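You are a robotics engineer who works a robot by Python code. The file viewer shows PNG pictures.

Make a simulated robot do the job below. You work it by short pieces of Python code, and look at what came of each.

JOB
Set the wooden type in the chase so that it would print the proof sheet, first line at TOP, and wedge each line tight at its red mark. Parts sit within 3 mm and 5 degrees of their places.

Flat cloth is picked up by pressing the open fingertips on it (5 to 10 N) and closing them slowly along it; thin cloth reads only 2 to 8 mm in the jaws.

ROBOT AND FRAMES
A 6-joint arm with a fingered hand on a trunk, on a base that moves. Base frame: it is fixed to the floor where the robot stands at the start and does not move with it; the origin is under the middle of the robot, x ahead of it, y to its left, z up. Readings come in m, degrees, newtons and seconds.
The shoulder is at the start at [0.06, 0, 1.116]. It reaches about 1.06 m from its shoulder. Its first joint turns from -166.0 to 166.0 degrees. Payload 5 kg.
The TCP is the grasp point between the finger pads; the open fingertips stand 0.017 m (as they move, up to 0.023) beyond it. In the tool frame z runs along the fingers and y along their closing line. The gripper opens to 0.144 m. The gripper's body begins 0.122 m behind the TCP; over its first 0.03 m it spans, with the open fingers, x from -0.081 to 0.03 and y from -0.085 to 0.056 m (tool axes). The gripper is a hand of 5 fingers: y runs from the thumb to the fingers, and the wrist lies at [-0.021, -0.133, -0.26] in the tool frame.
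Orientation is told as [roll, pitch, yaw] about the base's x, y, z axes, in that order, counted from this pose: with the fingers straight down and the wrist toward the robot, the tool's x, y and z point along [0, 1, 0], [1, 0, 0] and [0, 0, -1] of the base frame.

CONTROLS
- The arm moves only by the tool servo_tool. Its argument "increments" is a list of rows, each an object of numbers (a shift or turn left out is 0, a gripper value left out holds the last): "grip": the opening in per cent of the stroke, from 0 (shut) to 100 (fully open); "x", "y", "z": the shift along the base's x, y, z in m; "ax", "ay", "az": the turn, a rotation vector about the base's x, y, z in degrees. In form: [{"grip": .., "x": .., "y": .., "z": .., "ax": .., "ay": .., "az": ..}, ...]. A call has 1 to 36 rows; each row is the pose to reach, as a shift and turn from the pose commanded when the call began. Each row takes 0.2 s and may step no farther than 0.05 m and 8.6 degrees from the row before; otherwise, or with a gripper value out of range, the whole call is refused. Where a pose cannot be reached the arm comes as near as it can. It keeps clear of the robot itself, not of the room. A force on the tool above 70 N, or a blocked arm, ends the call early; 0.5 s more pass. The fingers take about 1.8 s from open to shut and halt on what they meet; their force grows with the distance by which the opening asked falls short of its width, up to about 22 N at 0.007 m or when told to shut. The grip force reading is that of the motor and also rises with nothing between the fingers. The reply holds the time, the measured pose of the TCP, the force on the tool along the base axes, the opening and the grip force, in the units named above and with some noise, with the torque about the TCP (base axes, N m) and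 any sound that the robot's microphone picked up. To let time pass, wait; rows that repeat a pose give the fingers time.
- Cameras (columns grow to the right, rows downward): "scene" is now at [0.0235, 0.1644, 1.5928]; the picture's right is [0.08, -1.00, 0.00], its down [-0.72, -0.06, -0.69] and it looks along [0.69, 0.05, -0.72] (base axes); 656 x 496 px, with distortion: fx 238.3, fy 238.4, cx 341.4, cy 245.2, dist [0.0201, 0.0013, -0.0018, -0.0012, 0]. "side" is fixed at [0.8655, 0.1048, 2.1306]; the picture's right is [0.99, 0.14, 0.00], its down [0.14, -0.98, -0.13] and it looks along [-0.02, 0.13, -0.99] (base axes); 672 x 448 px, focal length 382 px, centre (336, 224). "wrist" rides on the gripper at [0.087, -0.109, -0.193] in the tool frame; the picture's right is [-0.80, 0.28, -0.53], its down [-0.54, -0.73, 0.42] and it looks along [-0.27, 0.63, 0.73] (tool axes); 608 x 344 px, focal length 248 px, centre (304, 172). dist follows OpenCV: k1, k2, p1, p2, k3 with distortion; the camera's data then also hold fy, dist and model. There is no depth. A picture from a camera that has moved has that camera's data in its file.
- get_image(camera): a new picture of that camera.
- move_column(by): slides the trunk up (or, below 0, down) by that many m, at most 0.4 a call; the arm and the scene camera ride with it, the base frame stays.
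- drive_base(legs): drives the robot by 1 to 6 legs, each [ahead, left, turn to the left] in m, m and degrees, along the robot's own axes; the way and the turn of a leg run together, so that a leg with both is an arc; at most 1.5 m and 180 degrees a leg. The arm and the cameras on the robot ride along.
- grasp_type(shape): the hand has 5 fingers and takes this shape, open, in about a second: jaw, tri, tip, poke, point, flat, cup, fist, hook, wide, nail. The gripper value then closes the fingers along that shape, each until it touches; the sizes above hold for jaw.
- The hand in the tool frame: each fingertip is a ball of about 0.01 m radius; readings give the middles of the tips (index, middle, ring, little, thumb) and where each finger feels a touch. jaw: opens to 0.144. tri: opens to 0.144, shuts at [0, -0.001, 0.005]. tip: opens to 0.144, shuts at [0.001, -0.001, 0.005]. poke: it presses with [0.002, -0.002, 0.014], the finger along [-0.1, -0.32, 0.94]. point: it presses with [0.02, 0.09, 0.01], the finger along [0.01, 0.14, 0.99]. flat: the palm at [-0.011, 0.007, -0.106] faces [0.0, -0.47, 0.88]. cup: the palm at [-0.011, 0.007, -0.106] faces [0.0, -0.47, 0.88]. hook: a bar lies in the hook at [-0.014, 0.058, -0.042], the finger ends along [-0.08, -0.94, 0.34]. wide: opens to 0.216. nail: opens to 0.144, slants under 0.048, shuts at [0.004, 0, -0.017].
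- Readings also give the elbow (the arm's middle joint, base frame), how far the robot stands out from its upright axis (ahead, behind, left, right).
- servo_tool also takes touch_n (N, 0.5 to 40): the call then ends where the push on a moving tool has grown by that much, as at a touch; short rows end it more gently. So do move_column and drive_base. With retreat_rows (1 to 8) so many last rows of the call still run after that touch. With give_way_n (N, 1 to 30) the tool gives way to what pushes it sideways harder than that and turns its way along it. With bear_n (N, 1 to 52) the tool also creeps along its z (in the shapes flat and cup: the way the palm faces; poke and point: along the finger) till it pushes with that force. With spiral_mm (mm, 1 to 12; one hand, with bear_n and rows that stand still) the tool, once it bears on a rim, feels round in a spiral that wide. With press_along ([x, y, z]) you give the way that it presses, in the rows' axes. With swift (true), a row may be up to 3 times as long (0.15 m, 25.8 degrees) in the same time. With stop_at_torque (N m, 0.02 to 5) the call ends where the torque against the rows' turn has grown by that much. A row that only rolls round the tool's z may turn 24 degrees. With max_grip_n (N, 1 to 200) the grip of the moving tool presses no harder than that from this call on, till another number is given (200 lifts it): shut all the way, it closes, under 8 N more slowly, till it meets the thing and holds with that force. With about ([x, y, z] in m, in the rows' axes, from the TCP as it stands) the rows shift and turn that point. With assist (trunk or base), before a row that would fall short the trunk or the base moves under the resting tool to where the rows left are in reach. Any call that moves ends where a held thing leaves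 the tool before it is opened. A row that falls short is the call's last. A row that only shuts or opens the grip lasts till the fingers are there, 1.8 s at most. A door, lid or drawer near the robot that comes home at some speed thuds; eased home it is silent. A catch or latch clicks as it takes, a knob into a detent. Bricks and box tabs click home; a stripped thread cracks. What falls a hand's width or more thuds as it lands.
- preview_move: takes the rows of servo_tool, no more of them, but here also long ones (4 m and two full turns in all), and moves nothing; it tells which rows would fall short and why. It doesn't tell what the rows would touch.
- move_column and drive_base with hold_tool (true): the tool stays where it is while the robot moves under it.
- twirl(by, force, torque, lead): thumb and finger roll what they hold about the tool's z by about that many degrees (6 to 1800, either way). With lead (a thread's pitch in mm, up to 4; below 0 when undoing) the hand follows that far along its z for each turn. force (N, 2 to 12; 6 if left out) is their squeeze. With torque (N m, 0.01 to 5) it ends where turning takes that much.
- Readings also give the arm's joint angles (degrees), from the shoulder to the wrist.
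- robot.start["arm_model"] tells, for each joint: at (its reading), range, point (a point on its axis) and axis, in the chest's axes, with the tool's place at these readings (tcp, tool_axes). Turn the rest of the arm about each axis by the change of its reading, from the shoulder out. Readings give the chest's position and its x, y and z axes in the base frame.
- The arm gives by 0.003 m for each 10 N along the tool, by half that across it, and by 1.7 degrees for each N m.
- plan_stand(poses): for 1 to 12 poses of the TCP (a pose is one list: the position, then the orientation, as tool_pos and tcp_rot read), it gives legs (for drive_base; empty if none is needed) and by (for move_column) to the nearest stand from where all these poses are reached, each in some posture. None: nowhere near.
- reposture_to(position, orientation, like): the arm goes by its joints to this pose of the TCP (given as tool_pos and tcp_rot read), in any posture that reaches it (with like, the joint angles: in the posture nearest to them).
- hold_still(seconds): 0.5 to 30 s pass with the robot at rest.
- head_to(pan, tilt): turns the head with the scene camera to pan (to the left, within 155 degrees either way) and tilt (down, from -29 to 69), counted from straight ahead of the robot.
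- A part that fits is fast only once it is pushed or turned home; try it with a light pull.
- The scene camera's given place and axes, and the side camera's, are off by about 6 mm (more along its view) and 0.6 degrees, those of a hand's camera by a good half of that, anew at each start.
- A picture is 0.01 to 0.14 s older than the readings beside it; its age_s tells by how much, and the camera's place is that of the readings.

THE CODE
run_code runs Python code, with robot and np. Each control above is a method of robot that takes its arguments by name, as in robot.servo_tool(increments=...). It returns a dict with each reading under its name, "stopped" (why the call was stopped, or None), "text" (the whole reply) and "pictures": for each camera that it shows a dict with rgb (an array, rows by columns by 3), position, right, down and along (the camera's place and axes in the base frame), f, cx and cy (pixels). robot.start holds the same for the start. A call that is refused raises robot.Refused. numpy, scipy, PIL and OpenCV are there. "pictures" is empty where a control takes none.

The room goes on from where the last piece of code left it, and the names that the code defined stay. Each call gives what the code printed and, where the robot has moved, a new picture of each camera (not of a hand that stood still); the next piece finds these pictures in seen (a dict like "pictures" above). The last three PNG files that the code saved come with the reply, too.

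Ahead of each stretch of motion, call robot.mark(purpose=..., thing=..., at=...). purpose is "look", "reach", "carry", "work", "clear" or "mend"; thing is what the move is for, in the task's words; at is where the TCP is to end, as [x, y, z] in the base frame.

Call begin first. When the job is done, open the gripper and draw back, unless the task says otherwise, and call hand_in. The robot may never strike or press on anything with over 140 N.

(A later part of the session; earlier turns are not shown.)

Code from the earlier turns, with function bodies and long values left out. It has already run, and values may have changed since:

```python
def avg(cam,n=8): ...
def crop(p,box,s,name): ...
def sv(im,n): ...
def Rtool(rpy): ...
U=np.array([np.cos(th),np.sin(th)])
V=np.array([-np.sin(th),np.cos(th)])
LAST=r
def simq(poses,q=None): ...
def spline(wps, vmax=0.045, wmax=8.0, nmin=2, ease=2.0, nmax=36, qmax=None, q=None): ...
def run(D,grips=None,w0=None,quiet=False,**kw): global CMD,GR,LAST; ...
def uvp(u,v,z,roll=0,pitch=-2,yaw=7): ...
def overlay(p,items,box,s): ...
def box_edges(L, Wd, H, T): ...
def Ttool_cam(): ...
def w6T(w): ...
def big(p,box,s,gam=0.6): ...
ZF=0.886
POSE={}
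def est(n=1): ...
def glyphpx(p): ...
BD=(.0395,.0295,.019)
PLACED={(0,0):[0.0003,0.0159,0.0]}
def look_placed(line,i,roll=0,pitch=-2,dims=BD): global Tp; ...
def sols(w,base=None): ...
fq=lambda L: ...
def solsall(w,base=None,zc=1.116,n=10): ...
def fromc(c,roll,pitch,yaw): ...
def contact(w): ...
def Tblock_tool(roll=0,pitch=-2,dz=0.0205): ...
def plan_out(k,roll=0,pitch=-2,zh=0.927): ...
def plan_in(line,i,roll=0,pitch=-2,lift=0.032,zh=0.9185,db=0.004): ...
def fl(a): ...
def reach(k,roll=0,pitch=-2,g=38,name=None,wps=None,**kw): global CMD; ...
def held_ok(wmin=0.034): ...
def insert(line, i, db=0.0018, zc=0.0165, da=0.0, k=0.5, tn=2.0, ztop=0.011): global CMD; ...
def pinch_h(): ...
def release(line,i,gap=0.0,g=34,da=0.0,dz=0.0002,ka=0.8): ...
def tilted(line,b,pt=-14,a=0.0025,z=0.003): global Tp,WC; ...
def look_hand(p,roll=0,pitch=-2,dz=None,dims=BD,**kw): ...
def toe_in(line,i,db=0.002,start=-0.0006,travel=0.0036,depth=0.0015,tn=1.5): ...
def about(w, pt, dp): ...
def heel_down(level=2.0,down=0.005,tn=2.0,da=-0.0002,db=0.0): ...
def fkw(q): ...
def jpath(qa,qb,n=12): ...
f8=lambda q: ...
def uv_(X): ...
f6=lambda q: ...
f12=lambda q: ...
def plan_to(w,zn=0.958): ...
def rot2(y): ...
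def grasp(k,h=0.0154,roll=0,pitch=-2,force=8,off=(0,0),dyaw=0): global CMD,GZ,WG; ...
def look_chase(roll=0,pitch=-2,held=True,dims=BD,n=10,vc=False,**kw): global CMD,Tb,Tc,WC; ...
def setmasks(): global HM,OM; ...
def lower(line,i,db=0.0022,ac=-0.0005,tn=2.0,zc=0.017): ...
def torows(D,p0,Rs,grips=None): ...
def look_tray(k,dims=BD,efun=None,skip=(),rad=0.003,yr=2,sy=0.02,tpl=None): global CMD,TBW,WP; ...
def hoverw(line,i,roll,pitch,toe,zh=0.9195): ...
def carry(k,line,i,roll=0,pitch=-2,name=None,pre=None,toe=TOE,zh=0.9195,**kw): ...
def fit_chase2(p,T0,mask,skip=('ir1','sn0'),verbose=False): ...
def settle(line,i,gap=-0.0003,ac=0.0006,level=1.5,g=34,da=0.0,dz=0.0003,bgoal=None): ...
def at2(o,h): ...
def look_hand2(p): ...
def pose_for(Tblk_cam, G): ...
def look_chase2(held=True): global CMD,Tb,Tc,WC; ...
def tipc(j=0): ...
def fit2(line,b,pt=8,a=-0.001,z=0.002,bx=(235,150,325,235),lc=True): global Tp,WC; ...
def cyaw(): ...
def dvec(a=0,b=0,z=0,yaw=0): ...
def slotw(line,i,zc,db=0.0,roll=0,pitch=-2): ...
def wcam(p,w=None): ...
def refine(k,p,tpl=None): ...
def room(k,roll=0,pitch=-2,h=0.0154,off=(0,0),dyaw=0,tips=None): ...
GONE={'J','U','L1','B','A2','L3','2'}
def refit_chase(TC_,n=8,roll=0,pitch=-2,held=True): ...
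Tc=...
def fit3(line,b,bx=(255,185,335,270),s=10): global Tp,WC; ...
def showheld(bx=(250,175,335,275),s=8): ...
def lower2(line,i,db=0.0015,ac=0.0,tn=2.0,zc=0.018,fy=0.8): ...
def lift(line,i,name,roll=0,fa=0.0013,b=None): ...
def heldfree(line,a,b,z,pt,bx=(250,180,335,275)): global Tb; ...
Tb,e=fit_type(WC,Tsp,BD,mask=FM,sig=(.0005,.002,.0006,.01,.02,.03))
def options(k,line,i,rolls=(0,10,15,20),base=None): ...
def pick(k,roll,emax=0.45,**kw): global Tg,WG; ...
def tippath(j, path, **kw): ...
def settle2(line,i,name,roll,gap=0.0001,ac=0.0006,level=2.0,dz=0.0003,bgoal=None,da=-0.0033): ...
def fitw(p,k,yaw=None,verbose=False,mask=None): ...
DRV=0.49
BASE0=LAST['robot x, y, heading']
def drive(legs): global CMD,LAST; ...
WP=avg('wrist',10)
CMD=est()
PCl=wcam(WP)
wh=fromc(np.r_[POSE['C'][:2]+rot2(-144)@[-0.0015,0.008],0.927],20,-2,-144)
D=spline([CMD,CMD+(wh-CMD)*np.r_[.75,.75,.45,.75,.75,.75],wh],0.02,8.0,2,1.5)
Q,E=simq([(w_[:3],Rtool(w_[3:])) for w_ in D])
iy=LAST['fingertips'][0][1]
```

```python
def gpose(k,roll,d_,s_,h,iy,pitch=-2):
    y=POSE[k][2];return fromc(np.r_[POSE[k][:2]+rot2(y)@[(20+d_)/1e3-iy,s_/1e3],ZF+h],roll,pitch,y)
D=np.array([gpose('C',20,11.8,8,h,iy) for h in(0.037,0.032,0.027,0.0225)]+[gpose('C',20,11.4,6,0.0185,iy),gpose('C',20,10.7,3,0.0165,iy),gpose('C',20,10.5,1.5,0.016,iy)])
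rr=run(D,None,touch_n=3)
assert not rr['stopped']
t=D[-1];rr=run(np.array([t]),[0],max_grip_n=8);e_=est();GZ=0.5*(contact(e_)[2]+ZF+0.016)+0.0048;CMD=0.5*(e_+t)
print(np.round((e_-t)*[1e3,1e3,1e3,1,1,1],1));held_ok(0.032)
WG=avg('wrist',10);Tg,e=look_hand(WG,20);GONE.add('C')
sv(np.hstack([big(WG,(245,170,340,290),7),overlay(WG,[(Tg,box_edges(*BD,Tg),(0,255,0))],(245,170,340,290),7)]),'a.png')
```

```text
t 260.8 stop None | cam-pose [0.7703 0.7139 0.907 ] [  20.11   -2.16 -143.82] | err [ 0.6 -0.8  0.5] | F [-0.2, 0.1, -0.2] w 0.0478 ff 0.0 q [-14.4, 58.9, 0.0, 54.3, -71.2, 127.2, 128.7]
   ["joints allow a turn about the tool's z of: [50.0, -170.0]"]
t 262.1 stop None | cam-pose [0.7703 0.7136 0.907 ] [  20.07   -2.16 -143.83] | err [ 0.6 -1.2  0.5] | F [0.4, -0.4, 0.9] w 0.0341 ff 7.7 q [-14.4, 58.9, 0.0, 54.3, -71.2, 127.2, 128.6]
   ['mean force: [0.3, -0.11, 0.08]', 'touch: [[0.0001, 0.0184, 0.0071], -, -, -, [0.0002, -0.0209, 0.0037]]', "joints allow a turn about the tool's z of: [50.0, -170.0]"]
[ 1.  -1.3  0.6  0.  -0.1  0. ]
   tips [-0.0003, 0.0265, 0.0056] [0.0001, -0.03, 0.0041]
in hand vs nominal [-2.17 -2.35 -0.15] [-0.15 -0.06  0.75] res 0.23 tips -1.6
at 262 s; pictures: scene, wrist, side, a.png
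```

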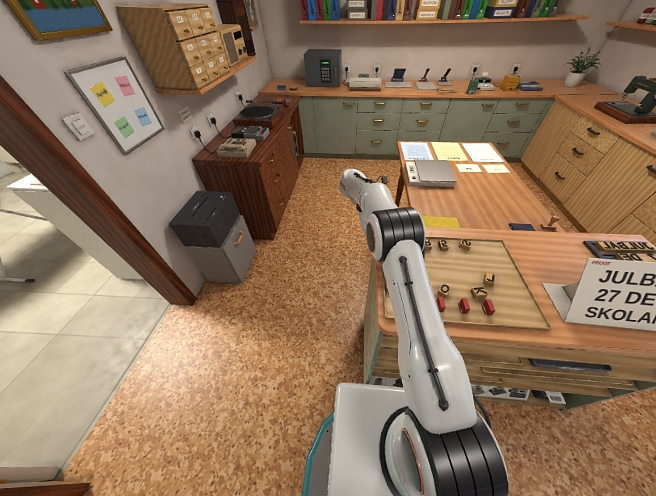

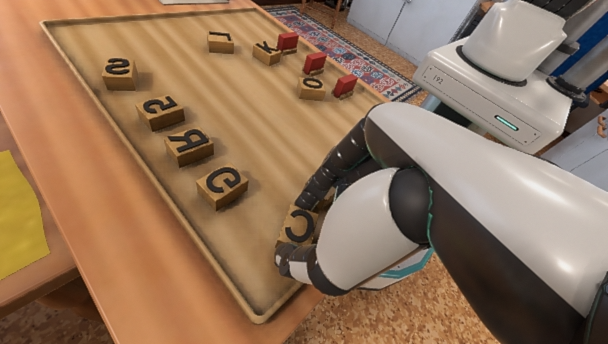

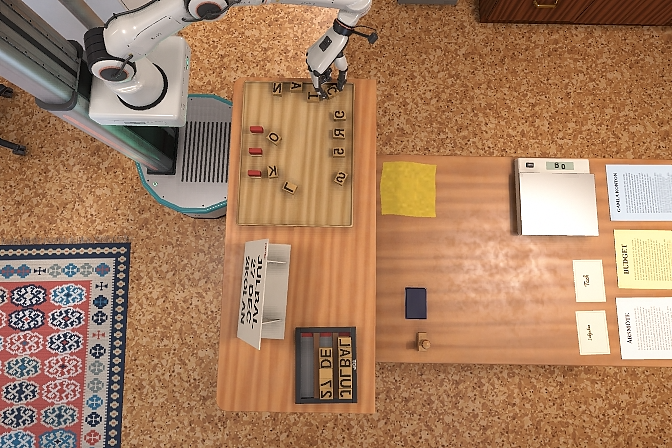

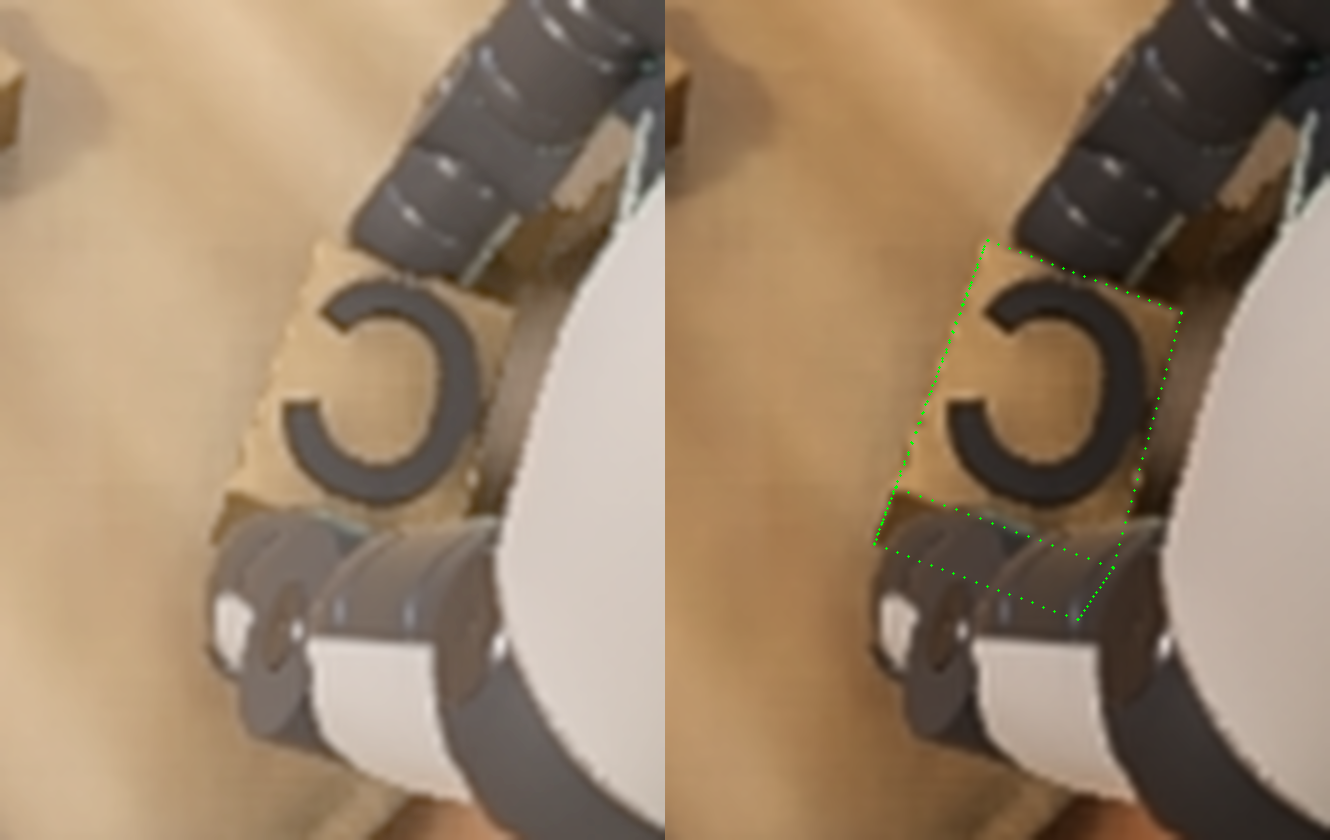

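```python
robot.mark(purpose='carry',thing='type C',at=fl(slotw(1,5,.907,0,20,-2)))
D=spline([CMD,CMD+[0,0,0.05,0,0,0]],0.025,8.0,2,1.5)
Q,E=simq([(w_[:3],Rtool(w_[3:])) for w_ in D]);print(len(D),E.max(),np.round(Q[-1]));assert E.max()<0.002
run(D)
drive([[0.002,-0.482,0.4]]);held_ok(0.032)
```

```text
4 9.151159849609174e-05 [-15.  56.  53. -77. 135. 122.]
t 263.4 stop None | cam-pose [0.7693 0.7152 0.9566] [  19.93   -2.05 -143.74] | err [-0.9  1.2 -0.2] | F [1.9, -0.6, -0.1] w 0.0337 ff 8.3 q [-14.5, 55.6, 0.0, 53.0, -76.2, 134.2, 122.0]
   ['touch: [[0.0001, 0.0185, 0.0066], -, -, -, [0.0004, -0.0204, 0.0051]]', "joints allow a turn about the tool's z of: [50.0, -160.0]"]
t 266.1 stop None base [0.1458, 0.1474, 6.6] u,v [0.1627 0.1285] tool [   0.8265    0.2422    0.9562   19.7879   -2.0152 -143.4866] F [0.3, -1.6, 0.0]
['touch: [[-0.0001, 0.0192, 0.0057], -, -, -, [0.0006, -0.0213, 0.0046]]', 'trunk travel left (down, up): [-0.525, 0.065]', 'robot x, y, heading: [0.1458, 0.1474, 6.6]', 'stands out: [0.822, 0.319, 0.319, 0.319]', 'chest position: [0.1488, 0.1487, 1.116]', 'chest axes: [[0.9931, 0.1171, -0.0017], [-0.1171, 0.9931, 0.0005], [0.0017, -0.0003, 1.0]]', 'head pan, tilt: [4.5, 46.4]']
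   tips [-0.0003, 0.0265, 0.0056] [-0.0006, -0.0298, 0.004]
at 266 s; pictures: scene, wrist, side
```

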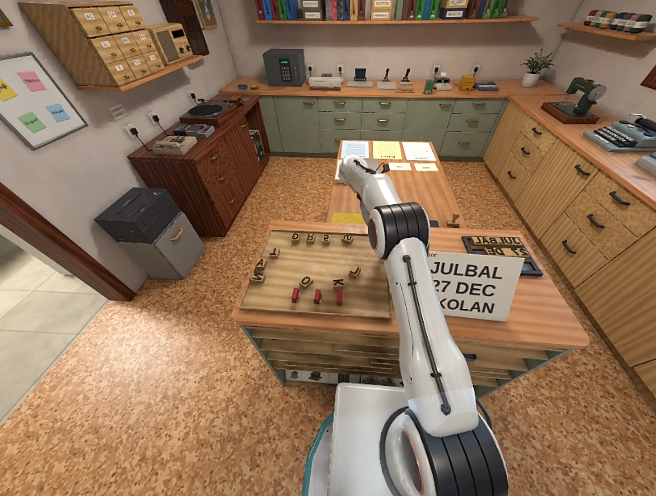

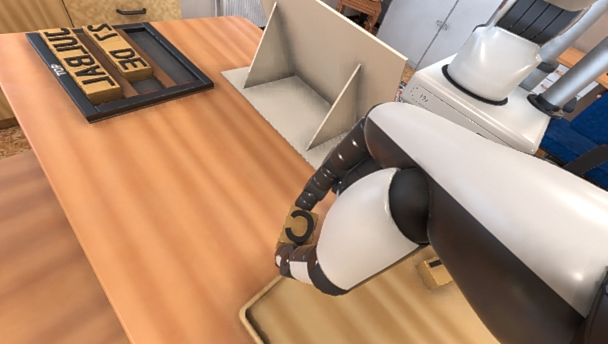

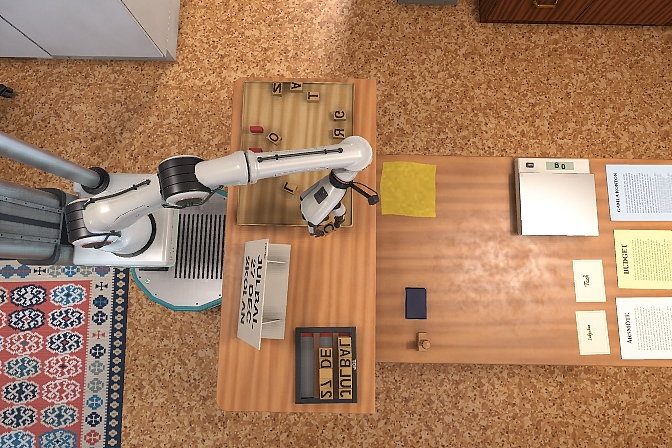

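```python
carry('C',1,5,20,pre=[uvp(0.86,0.03,0.963,20,-2,-85),uvp(0.885,-0.09,0.962,20,0,-28)],zh=0.9225)
look_chase(20,vc=True);showheld()
```

```text
rows 29 ikerr 0.0001 clear 0.048 arm4 qend [ 41.  47.  70.  28.  65. -79.] min|q6| 11.0
t 273.1 stop None | cam-pose [ 0.8653 -0.0985  0.928 ] [19.82  2.01  8.47] | err [0.4 1.4 0.5] | F [0.2, 0.4, -0.5] w 0.0331 ff 8.8 q [41.4, 47.3, 0.0, 70.3, 27.9, 65.1, -78.3]
   ['touch: [[0.0004, 0.0199, 0.0059], -, -, -, [-0.0002, -0.0199, 0.0038]]', "joints allow a turn about the tool's z of: [120.0, -40.0]"]
   real-wanted [-1.2  1.3  0.8 -0.2  0.1 -0.1]
{'of': (10, -0.21), 'ol': (63, -0.11), 'or': (15, 0.1), 'if': (3, 0.1), 'sl0': (4, 0.3), 'sf1': (2, 0.07), 'sn1': (37, 0.7), 'sl1': (5, 0.19), 'sr1': (5, -0.27), 'il0': (12, -0.26), 'il1': (13, -0.12), 'ir2': (1, 0.52), 'il2': (13, 0.06), 'in': (22, 0.34), 'on': (11, -0.31)}
chase res 0.20 vs known [-0.02  0.35  0.43] [-0.13  0.03 -0.06]
in hand vs nominal [-1.32 -2.02 -0.04] [-0.11 -0.08  1.71] res 0.26 tips -0.7
held in chase [-58.02 170.58  19.93] [-0.04  3.98  1.69]
[-55.6143 172.6128  35.1359] [-28.4122 172.2584  32.7587] [-84.5132 171.8566  36.5317]
at 273 s; pictures: scene, wrist, side, a.png
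```

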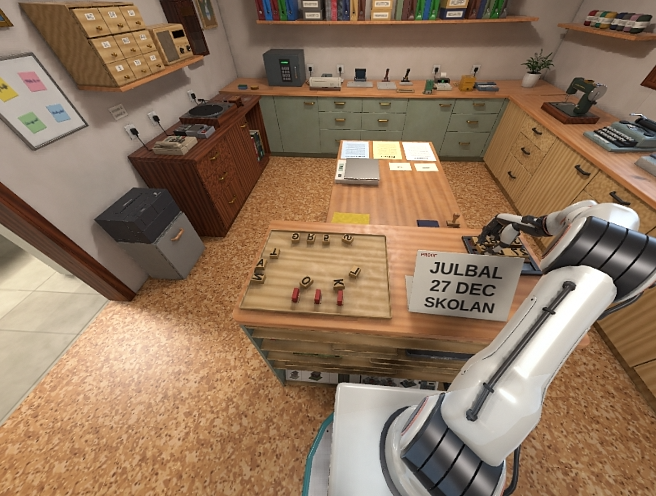

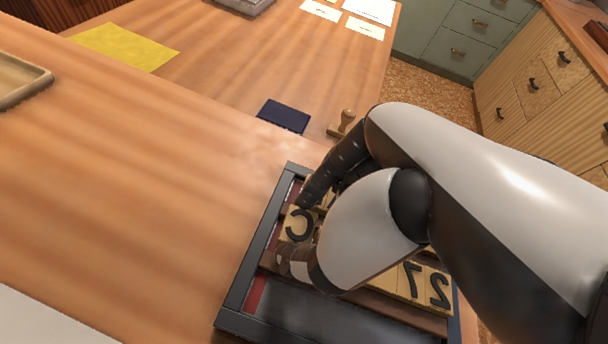

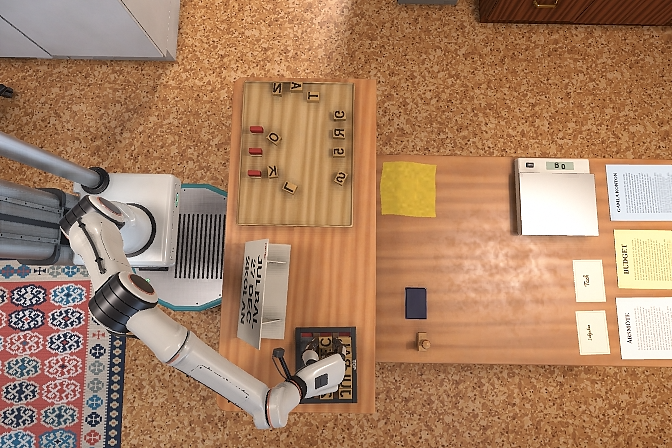

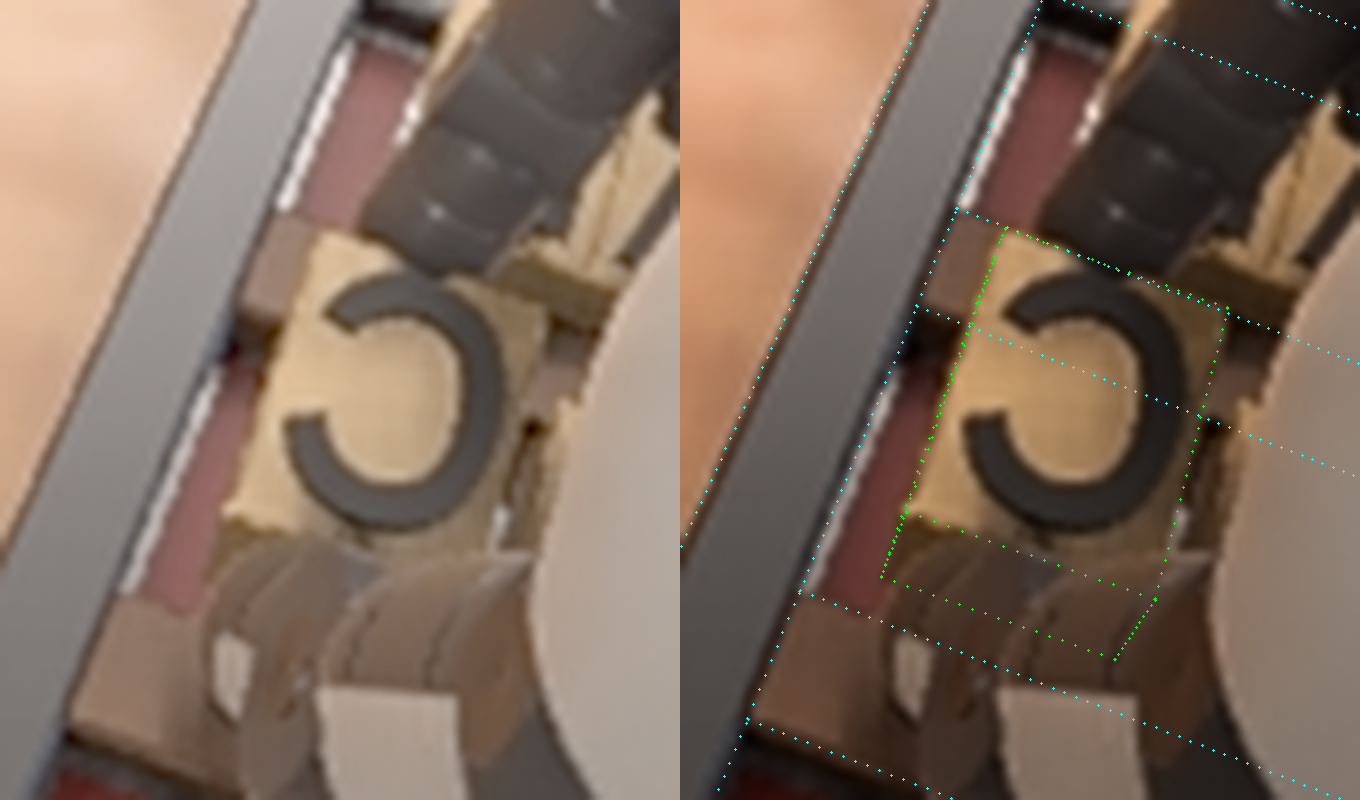

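```python
lower(1,5,db=0.0022,ac=0.0)
look_chase(20);showheld()
```

```text
shift [ 0.6 -3.7  0.  -0.  -0.  -1.7]
t 275.1 stop stopped in row 8: the force on the tool changed by as much as was asked; the commanded pose now lies on the row's line, as far along as the tool got | cam-pose [ 0.8652 -0.1014  0.9141] [20.01  2.23  6.78] | err [-0.1  0.9  3.5] | F [-0.1, 0.2, 1.9] w 0.0331 ff 8.2 q [41.5, 48.1, 0.0, 71.1, 29.5, 62.7, -77.6]
   ['touch: [[-0.0006, 0.0203, 0.006], -, -, -, [0.0, -0.0194, 0.0041]]', "joints allow a turn about the tool's z of: [120.0, -40.0]", "stopped in row 8: the force on the tool changed by as much as was asked; the commanded pose now lies on the row's line, as far along as the tool got"]
chase res 0.14 vs known [-0.65  0.52  0.47] [-0.09  0.13  0.02]
in hand vs nominal [-1.47 -2.01 -0.01] [-0.22 -0.1   1.77] res 0.27 tips -0.7
held in chase [-57.83 167.21   5.69] [ 0.05  4.03 -0.02]
[-55.1946 169.1052  20.8654] [-28.0198 167.9122  18.4491] [-84.1012 169.2444  22.2988]
at 275 s; pictures: scene, wrist, side, a.png
```

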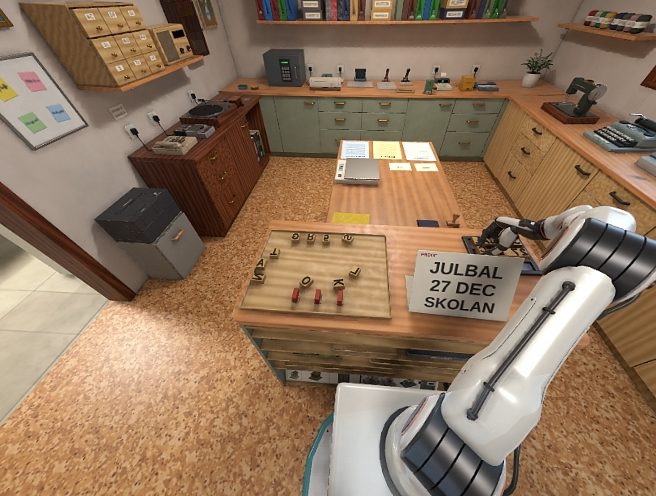

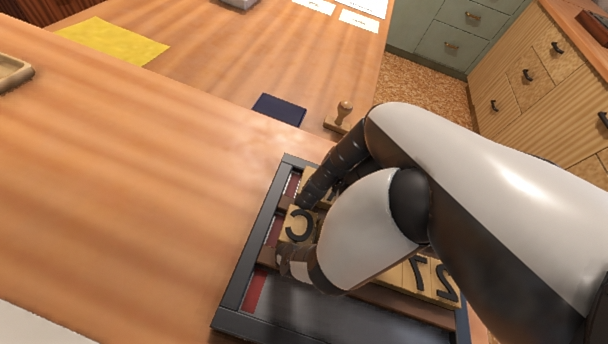

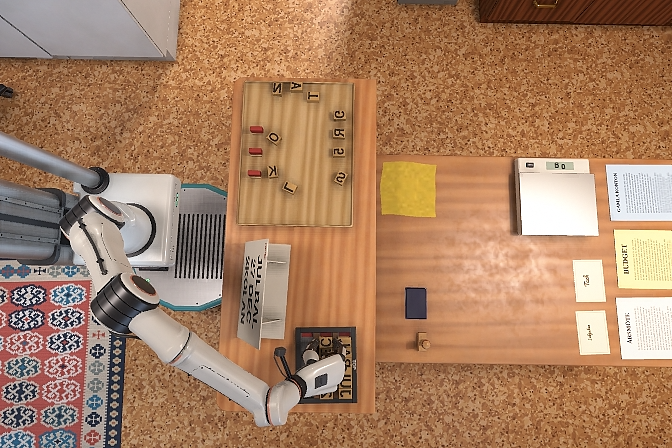

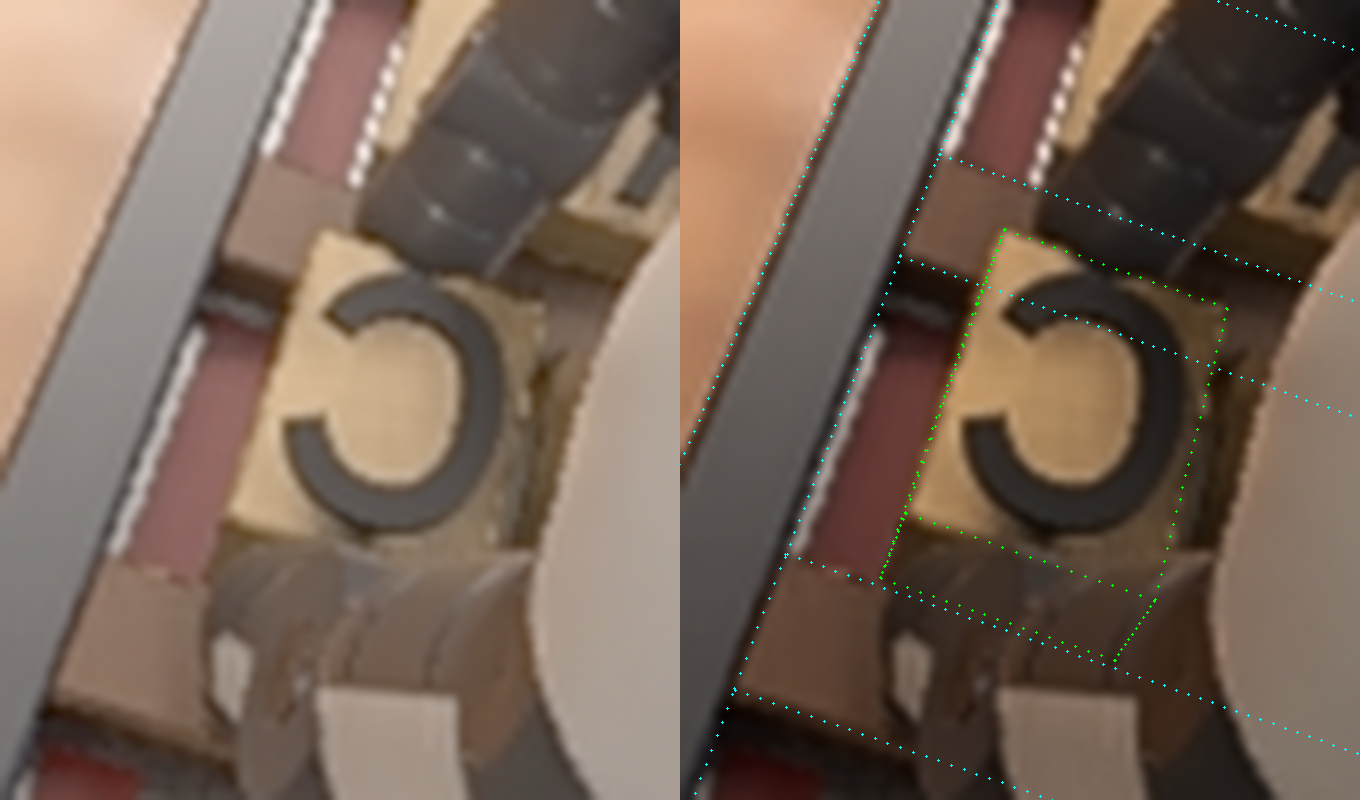

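```python
settle2(1,5,'type C',20,ac=0.0008,bgoal=0.1644)
```

```text
slide -2.8, across 0.6
t 276.9 stop None | cam-pose [ 0.8651 -0.1046  0.9129] [20.38 -0.12  6.79] | err [-0.2  0.1 -0. ] | F [-2.3, -0.3, 0.1] w 0.0427 ff 0.1 q [42.4, 47.9, 0.0, 72.4, 32.9, 62.1, -81.1]
   ['mean force: [-0.31, 0.04, 0.46]', 'touch: [[-0.0044, 0.0374, 0.0086], -, -, -, -]', "joints allow a turn about the tool's z of: [130.0, -40.0]"]
   tips [0.0011, 0.0295, 0.0055] [-0.0015, -0.0318, 0.0041]
t 278.0 stop None | cam-pose [ 0.8614 -0.1037  0.9276] [20.16  0.11  6.77] | err [-0.1 -1.4 -0.3] | F [0.4, -0.2, -0.8] w 0.0503 ff 0.2 q [42.3, 46.0, 0.0, 73.4, 32.2, 62.7, -80.5]
   ["joints allow a turn about the tool's z of: [130.0, -50.0]"]
chase res 0.14 vs known [-1.02  0.1   0.55] [-0.11  0.08  0.05]
(array([-54.96, 165.52,  -0.9 ]), array([-0.14, -0.99, -2.28])) 0.34
(array([-55.46, 165.58,   3.86]), array([  0.52, -12.08,  -3.05])) 0.3
(array([-58.32, 165.41,   3.39]), array([-0.72,  9.55, -2.44])) 0.29
at 278 s; pictures: scene, wrist, side, a.png
```

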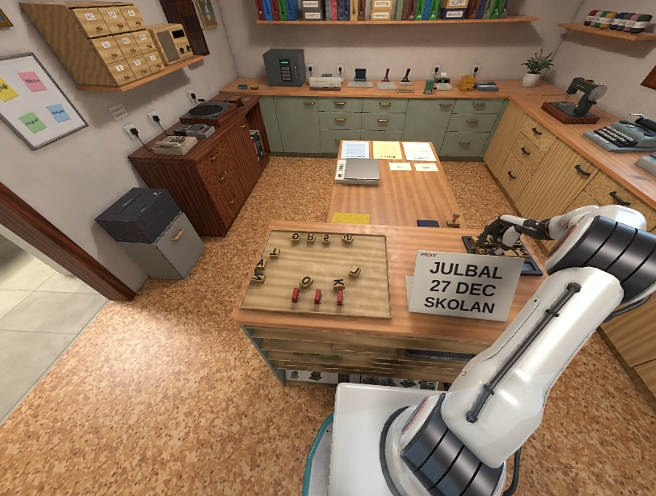

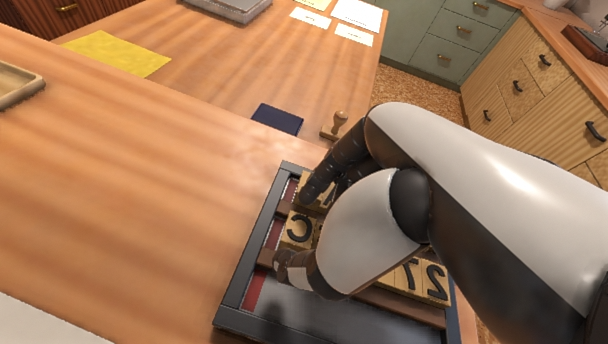

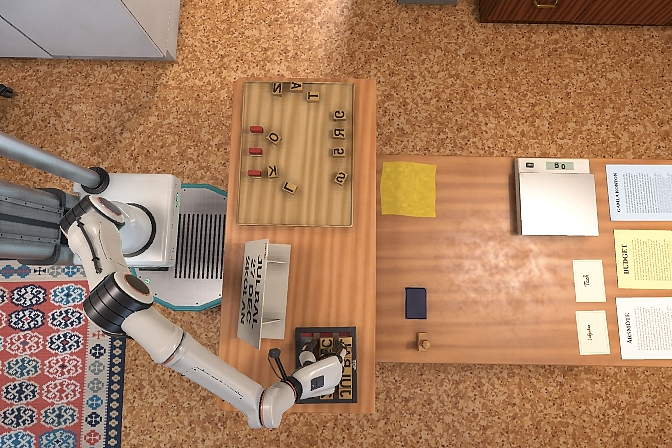

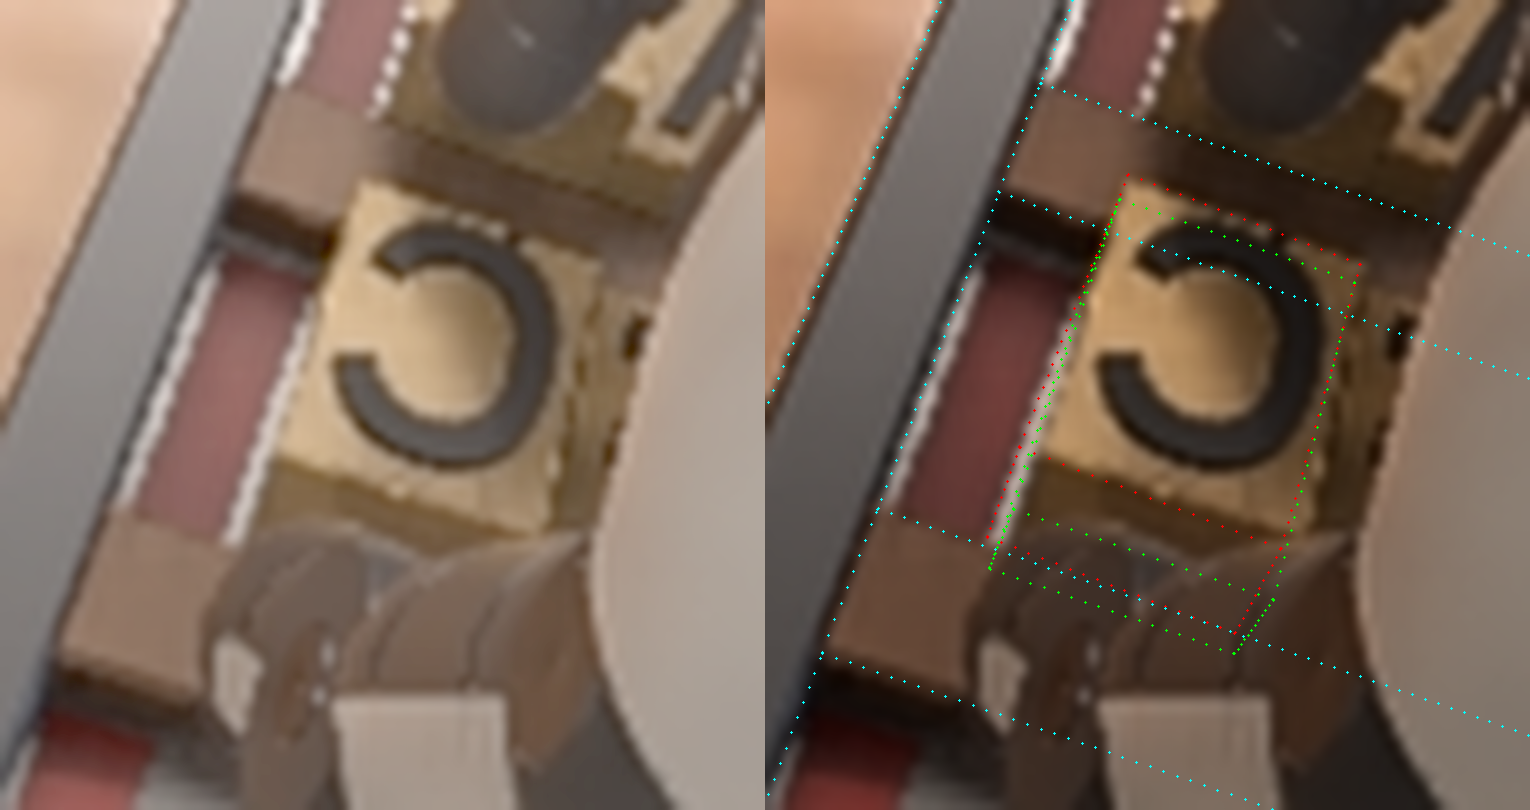

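```python
del PLACED[1,5];print(tipc(0),tipc(4))
tippath(4,[(-88,166,37.5,-3),(-82,164.5,37,-6),(-79.6,164,35,-6),(-78.8,164,33.3,-6),(-78.5,164,32,-6),(-78.5,164,30.8,-6)],thing='type C',touch_n=8)
PLACED[1,5]=[-0.058,0.165,0]
look_chase(20,-8,held=False);print(tipc(0),tipc(4));fit3(1,0.165,bx=(250,175,335,275),s=8)
```

```text
[-21.0366 168.0334  33.1019] [-93.8409 169.0326  35.3091]
ik 0.0000 (np.float64(0.05179041930804295), 'cam')
t 279.5 stop None | cam-pose [ 0.8769 -0.1058  0.9276] [20.14 -5.99  7.05] | err [-0.1  0.3  1. ] | F [-0.7, 0.1, 0.5] w 0.0484 ff 0.1 q [43.2, 46.5, 0.0, 74.8, 40.8, 60.9, -88.5]
   ["joints allow a turn about the tool's z of: [130.0, -50.0]"]
chase res 0.19 vs known [0.13 0.73 0.03] [ 0.   -0.01  0.08]
[-10.3335 162.6468  37.3855] [-79.349  163.6325  32.0353]
(array([-54.76, 164.18,  -0.88]), array([-0.02, -1.26,  0.96])) 0.16
(array([-55.92, 164.16,   3.75]), array([ -0.18, -11.72,   0.82])) 0.12
(array([-58.23, 164.2 ,   3.38]), array([ 0.06, 11.5 ,  0.98])) 0.15
at 280 s; pictures: scene, wrist, side, a.png
```

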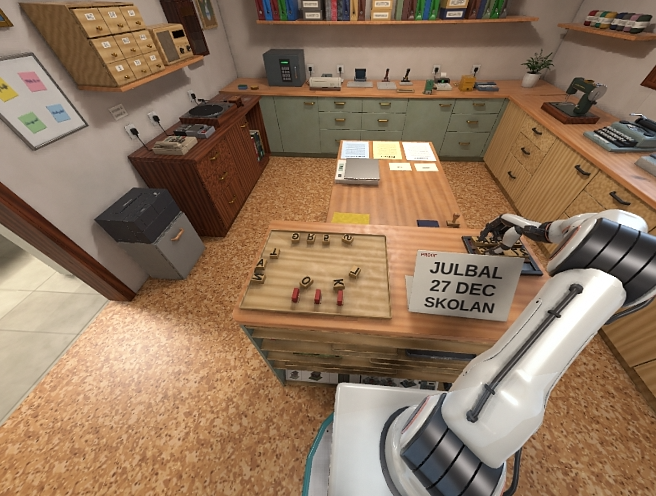

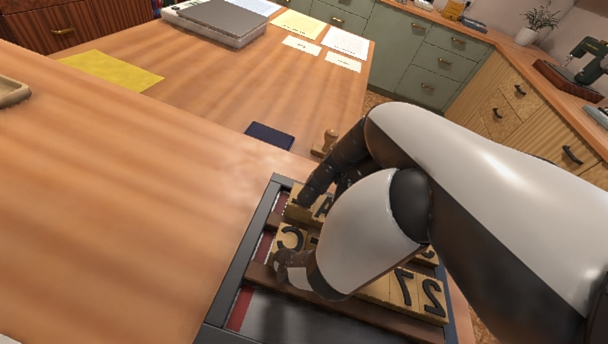

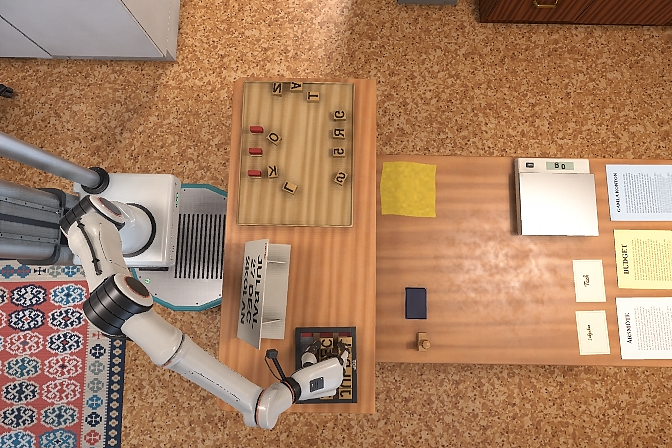

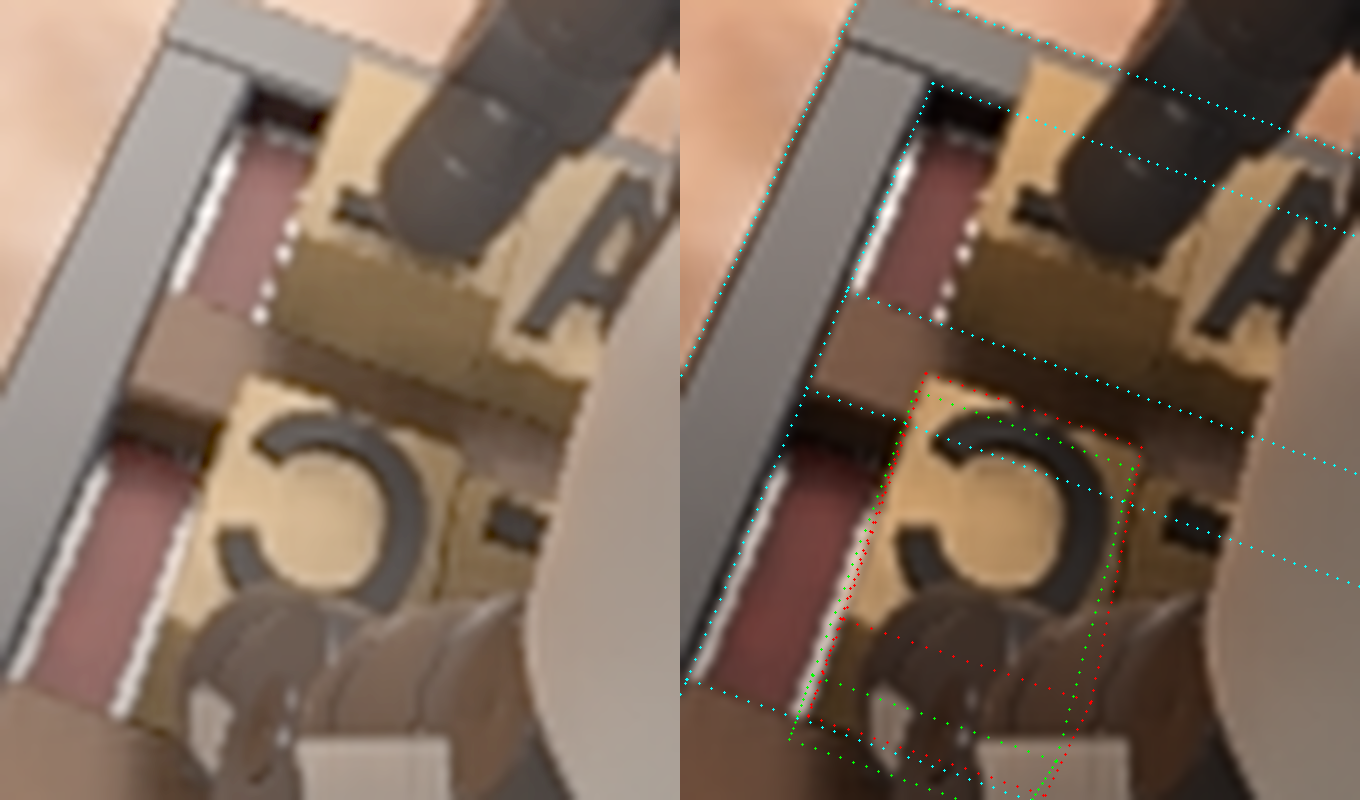

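```python
tippath(4,[(-78.8,164,36,0),(-75.3,164.5,37.5,0.5),(-75,164.5,35,1.5),(-75.3,164.5,33,2.5),(-76,164.5,31.3,3.3),(-76.8,164.5,29.8,3.7),(-77.2,164.5,29,3.7)],thing='type C and L',touch_n=10)
look_chase(20,-5,held=False);print(tipc(0),tipc(4));fit3(1,0.165,bx=(250,165,335,275),s=8)
```

```text
ik 0.0001 (np.float64(0.05560021025447382), 'cam')
t 281.1 stop None | cam-pose [ 0.8804 -0.1038  0.9244] [20.19 -2.47  7.01] | err [0.9 0.7 2.4] | F [0.4, 0.4, 3.3] w 0.0485 ff 0.0 q [42.1, 48.3, 0.0, 70.9, 35.1, 62.2, -82.6]
   ['touch: [[-0.0083, 0.0357, 0.0159], -, -, -, -]', "joints allow a turn about the tool's z of: [120.0, -40.0]"]
chase res 0.22 vs known [-0.57  1.5   0.39] [-0.08  0.   -0.01]
[ -5.0524 162.993   31.1846] [-75.6742 164.305   30.4522]
(array([-56.77, 164.37,  -0.96]), array([-0.03, -0.44,  1.34])) 0.14
(array([-56.13, 164.24,   3.91]), array([ -0.26, -16.13,   0.96])) 0.17
(array([-60.42, 165.2 ,   3.75]), array([-0.6 , 13.31, -1.93])) 0.1
at 281 s; pictures: scene, wrist, side, a.png
```

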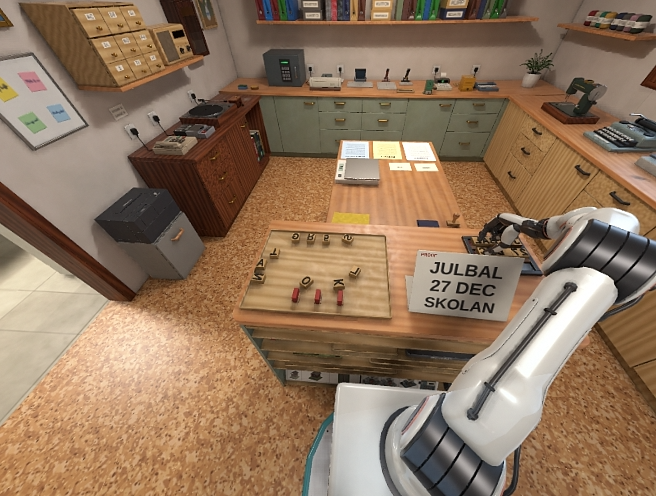

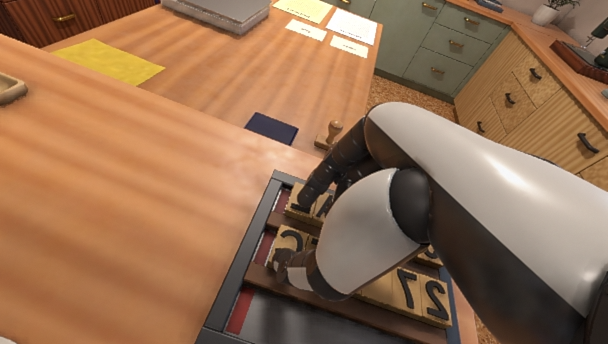

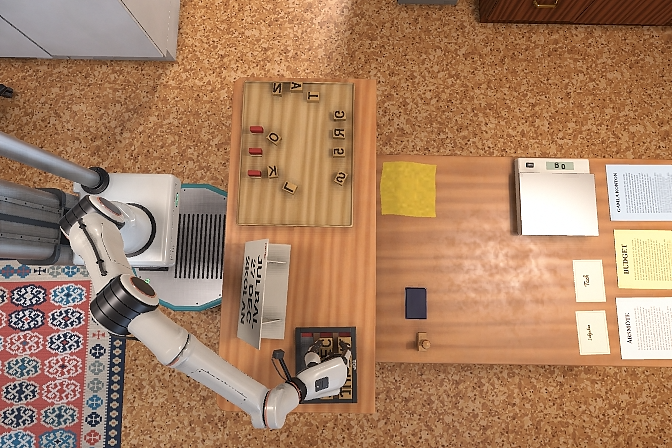

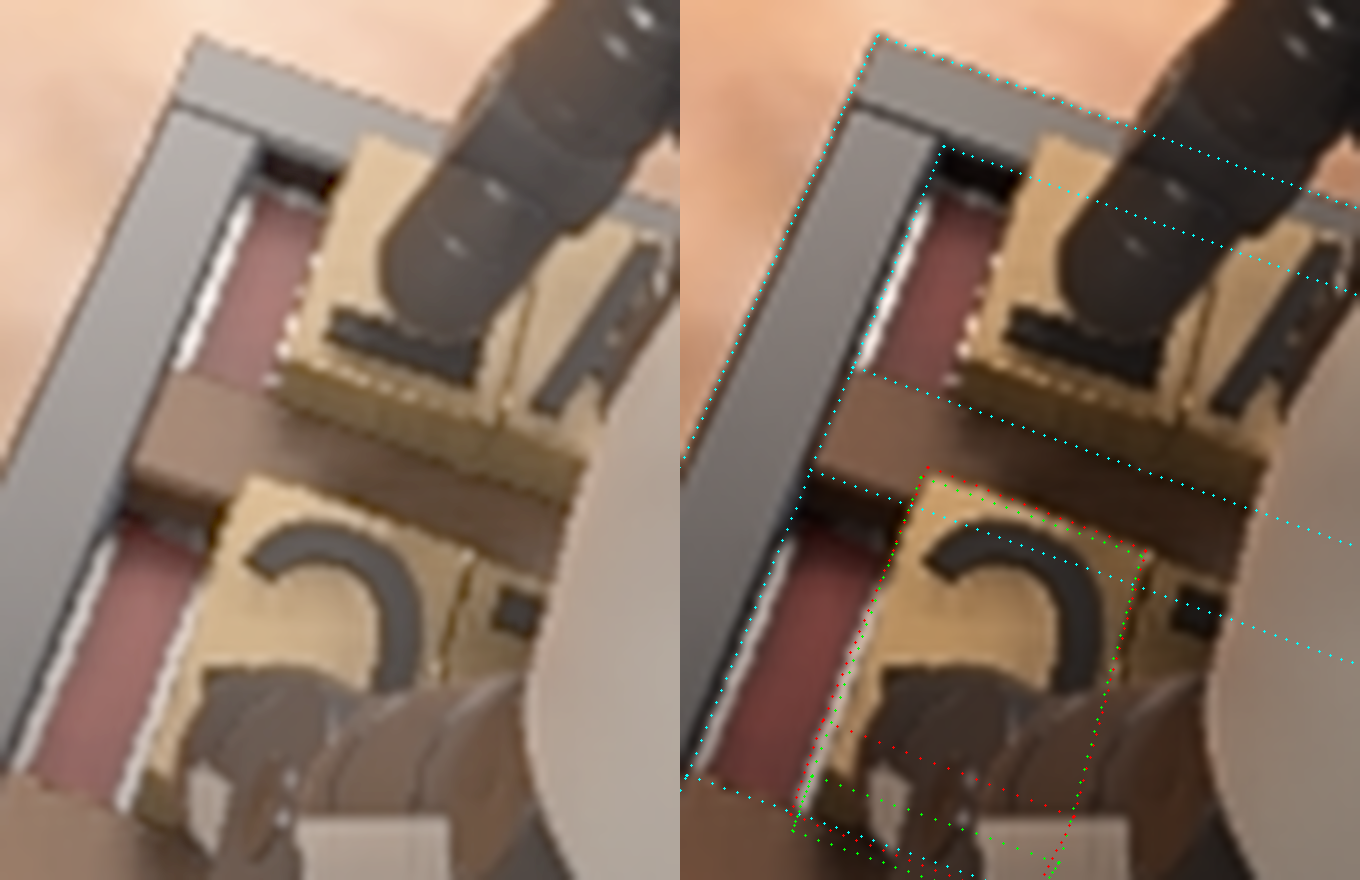

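```python
PLACED[1,5]=[-0.0577,0.1646,0]
def settle2(line,i,name,roll,gap=0.0001,ac=0.0006,level=2.8,dz=0.0003,bgoal=None,da=-0.002,g=30):
    cur=(np.linalg.inv(Tc)@Tb)[:3,3];b0=bgoal or (PLACED[line,i-1][1]+0.03 if i else 0.015)+gap
    s_=min(0,b0-cur[1]);a=float(np.clip(ac-(cur[0]+0.058*line),-0.0005,0.002));print('   slide %.1f, across %.1f'%(s_*1e3,a*1e3))
    Tw=w6T(CMD)@np.linalg.inv(Ttool_cam())@Tb;pt=(Tw@np.r_[.028,0,0,1])[:3]
    st=((0,1,.5),(1,1,1)) if s_>-0.0045 else ((0,1,.3),(.5,1,.7),(1,1,1))
    D=[about(CMD,pt,-level*l)+dvec(a*fa,s_*fb,dz) for l,fa,fb in st]
    D.append(D[-1]);n=len(D);D.append(D[-1])
    run(np.array(D),[0]*n+[g])
    print('   tips',LAST['fingertips'][0],LAST['fingertips'][4])
    b=(PLACED[line,i-1][1]+0.03 if i else 0.015)
    PLACED[line,i]=[-0.058*line,b,0]
    look_chase(roll,held=False);print('   ',tipc(0),tipc(4));fit3(line,b,bx=(250,180,335,280),s=8)
for k,i in(('S',0),('K',1),('O',2),('L2',3),('A1',4),('N',5)):
    print(k,POSE[k]);options(k,2,i,(10,20,25))
```

```text
S [   0.8402    0.422  -111.    ]
10 [array([-28.,  68.,  32., -82., 137.,  95.])] [array([-28.,  69.,  34., -78., 133.,  99.])]
   chase [(array([ 51.,  56.,  55.,  20.,  70., -86.]), np.float64(0.1), 'cam')]
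20 [array([-30.,  61.,  48., -77., 121., 116.])] [array([-30.,  62.,  48., -75., 118., 119.])]
   chase [(array([ 53.,  67.,  37.,  16.,  87., -85.]), np.float64(0.136), 'cam')]
25 [array([-32.,  58.,  53., -77., 117., 124.])] [array([-32.,  60.,  53., -75., 114., 127.])]
   chase [(array([ 54.,  76.,  21.,  12.,  98., -83.]), np.float64(0.151), 'arm3')]
K [  0.6147   0.4147 106.8561]
10 [array([  -9.,   27.,  103.,   20.,   80., -134.])] [array([  -9.,   29.,  104.,   21.,   77., -135.])]
   chase [(array([ 50.,  51.,  64.,  23.,  65., -87.]), np.float64(0.073), 'cam')]
20 [array([  -9.,   34.,   94.,   12.,   92., -130.])] [array([  -9.,   36.,   95.,   14.,   89., -131.])]
   chase [(array([ 52.,  60.,  50.,  20.,  80., -86.]), np.float64(0.109), 'cam')]
25 [array([  -9.,   38.,   90.,    9.,   98., -129.])] [array([  -9.,   40.,   90.,   10.,   95., -129.])]
   chase [(array([ 53.,  65.,  42.,  18.,  88., -85.]), np.float64(0.126), 'cam')]
O [  0.6016   0.5285 -28.6208]
10 [array([-52.,  16., 119., -71.,  56., 116.])] [array([-52.,  19., 120., -74.,  54., 120.])]
   chase [(array([ 48.,  47.,  71.,  25.,  61., -87.]), np.float64(0.05), 'cam')]
20 [array([-51.,  12., 128., -82.,  47., 136.])] [array([-51.,  16., 128., -86.,  46., 142.])]
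   chase [(array([ 50.,  54.,  60.,  23.,  75., -86.]), np.float64(0.083), 'cam')]
25 [array([-51.,  11., 131., -90.,  44., 148.])] [array([-51.,  15., 132., -95.,  44., 155.])]
   chase [(array([ 52.,  59.,  54.,  22.,  82., -86.]), np.float64(0.099), 'cam')]
L2 [  0.6795   0.3665 -18.    ]
10 [array([-25.,   5., 134., -81.,  28., 111.])] [array([-25.,   9., 134., -90.,  27., 122.])]
   chase [(array([ 46.,  43.,  78.,  28.,  58., -86.]), np.float64(0.032), 'cam')]
20 [array([ -20.,    3.,  139., -110.,   17.,  147.])] [array([ -20.,    7.,  140., -125.,   19.,  162.])]
   chase [(array([ 49.,  50.,  68.,  26.,  71., -86.]), np.float64(0.059), 'cam')]
25 [] []
   chase [(array([ 50.,  54.,  63.,  25.,  77., -86.]), np.float64(0.074), 'cam')]
A1 [0.649  0.7174 6.2052]
10 [array([-51.,  32.,  95., -62.,  35.,  87.])] [array([-51.,  34.,  96., -65.,  34.,  92.])]
   chase [(array([ 45.,  40.,  83.,  31.,  54., -86.]), np.float64(0.027), 'cam')]
20 [array([-48.,  29., 103., -71.,  21., 107.])] [array([-48.,  32., 103., -79.,  20., 116.])]
   chase [(array([ 47.,  46.,  75.,  29.,  67., -86.]), np.float64(0.041), 'cam')]
25 [array([-46.,  28., 106., -84.,  15., 126.])] [array([-46.,  31., 106., -97.,  15., 139.])]
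   chase [(array([ 48.,  49.,  71.,  28.,  73., -86.]), np.float64(0.052), 'cam')]
N [  0.5864   0.7005 -86.2806]
10 [array([-59.,  66.,  36., -81., 141.,  99.])] [array([-59.,  67.,  37., -77., 136., 104.])]
   chase [(array([ 43.,  37.,  89.,  33.,  51., -86.]), np.float64(0.027), 'cam')]
20 [array([-62.,  61.,  48., -77., 127., 118.])] [array([-62.,  62.,  48., -75., 124., 122.])]
   chase [(array([ 45.,  42.,  81.,  31.,  63., -86.]), np.float64(0.033), 'cam')]
25 [array([-64.,  59.,  52., -77., 123., 126.])] [array([-64.,  61.,  52., -75., 121., 129.])]
   chase [(array([ 47.,  46.,  77.,  31.,  69., -86.]), np.float64(0.037), 'cam')]
at 281 s; pictures: none, as the robot has not moved
```

```python
k='S';POSE['S']=np.array([0.8405,0.4225,-110.3])
w=fromc(np.r_[POSE[k][:2],0.927],20,-2,POSE[k][2])
near=w+np.r_[0.005,-0.04,0.028,0,0,7]
wps=[CMD+dvec(0,0.004,0.022),uvp(0.875,-0.09,0.965,20,-2,-22),uvp(0.87,0.10,0.968,20,-2,-70),near,w]
reach('S',20,wps=wps)
look_tray('S');room('S',20)
PS=wcam(WP)
sv(big(WP,(0,0,304,200),5,0.8),'b.png')
```

```text
rows 25 ikerr 0.0001 clear 0.044 arm4 qend [-30.  60.  48. -76. 121. 116.] min|q6| 8.0
t 287.1 stop None | cam-pose [0.8393 0.4233 0.9286] [  20.18   -1.98 -110.38] | err [-0.8 -0.2 -2.4] | F [-0.3, -0.1, -0.9] w 0.0552 ff 0.0 q [-30.3, 59.3, 0.0, 50.1, -75.3, 119.0, 117.7]
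   ["joints allow a turn about the tool's z of: [80.0, -150.0]"]
   real-wanted [ 0.2 -0.4 -2.6  0.2  0.1 -0.1]
S seen at [   0.8412    0.4219 -109.0903] change [ 0.7 -0.6  1.2] res 0.2
   index centre to blocks [(15.2, 'S'), (126.9, 'L2'), (194.7, 'K')] z 17.5 u,v 0.8705 0.2848
   thumb centre to blocks [(19.6, 'S'), (172.8, 'L2'), (226.7, 'K')] z 14.4 u,v 0.9032 0.3521
at 287 s; pictures: scene, wrist, side, a.png, b.png
```

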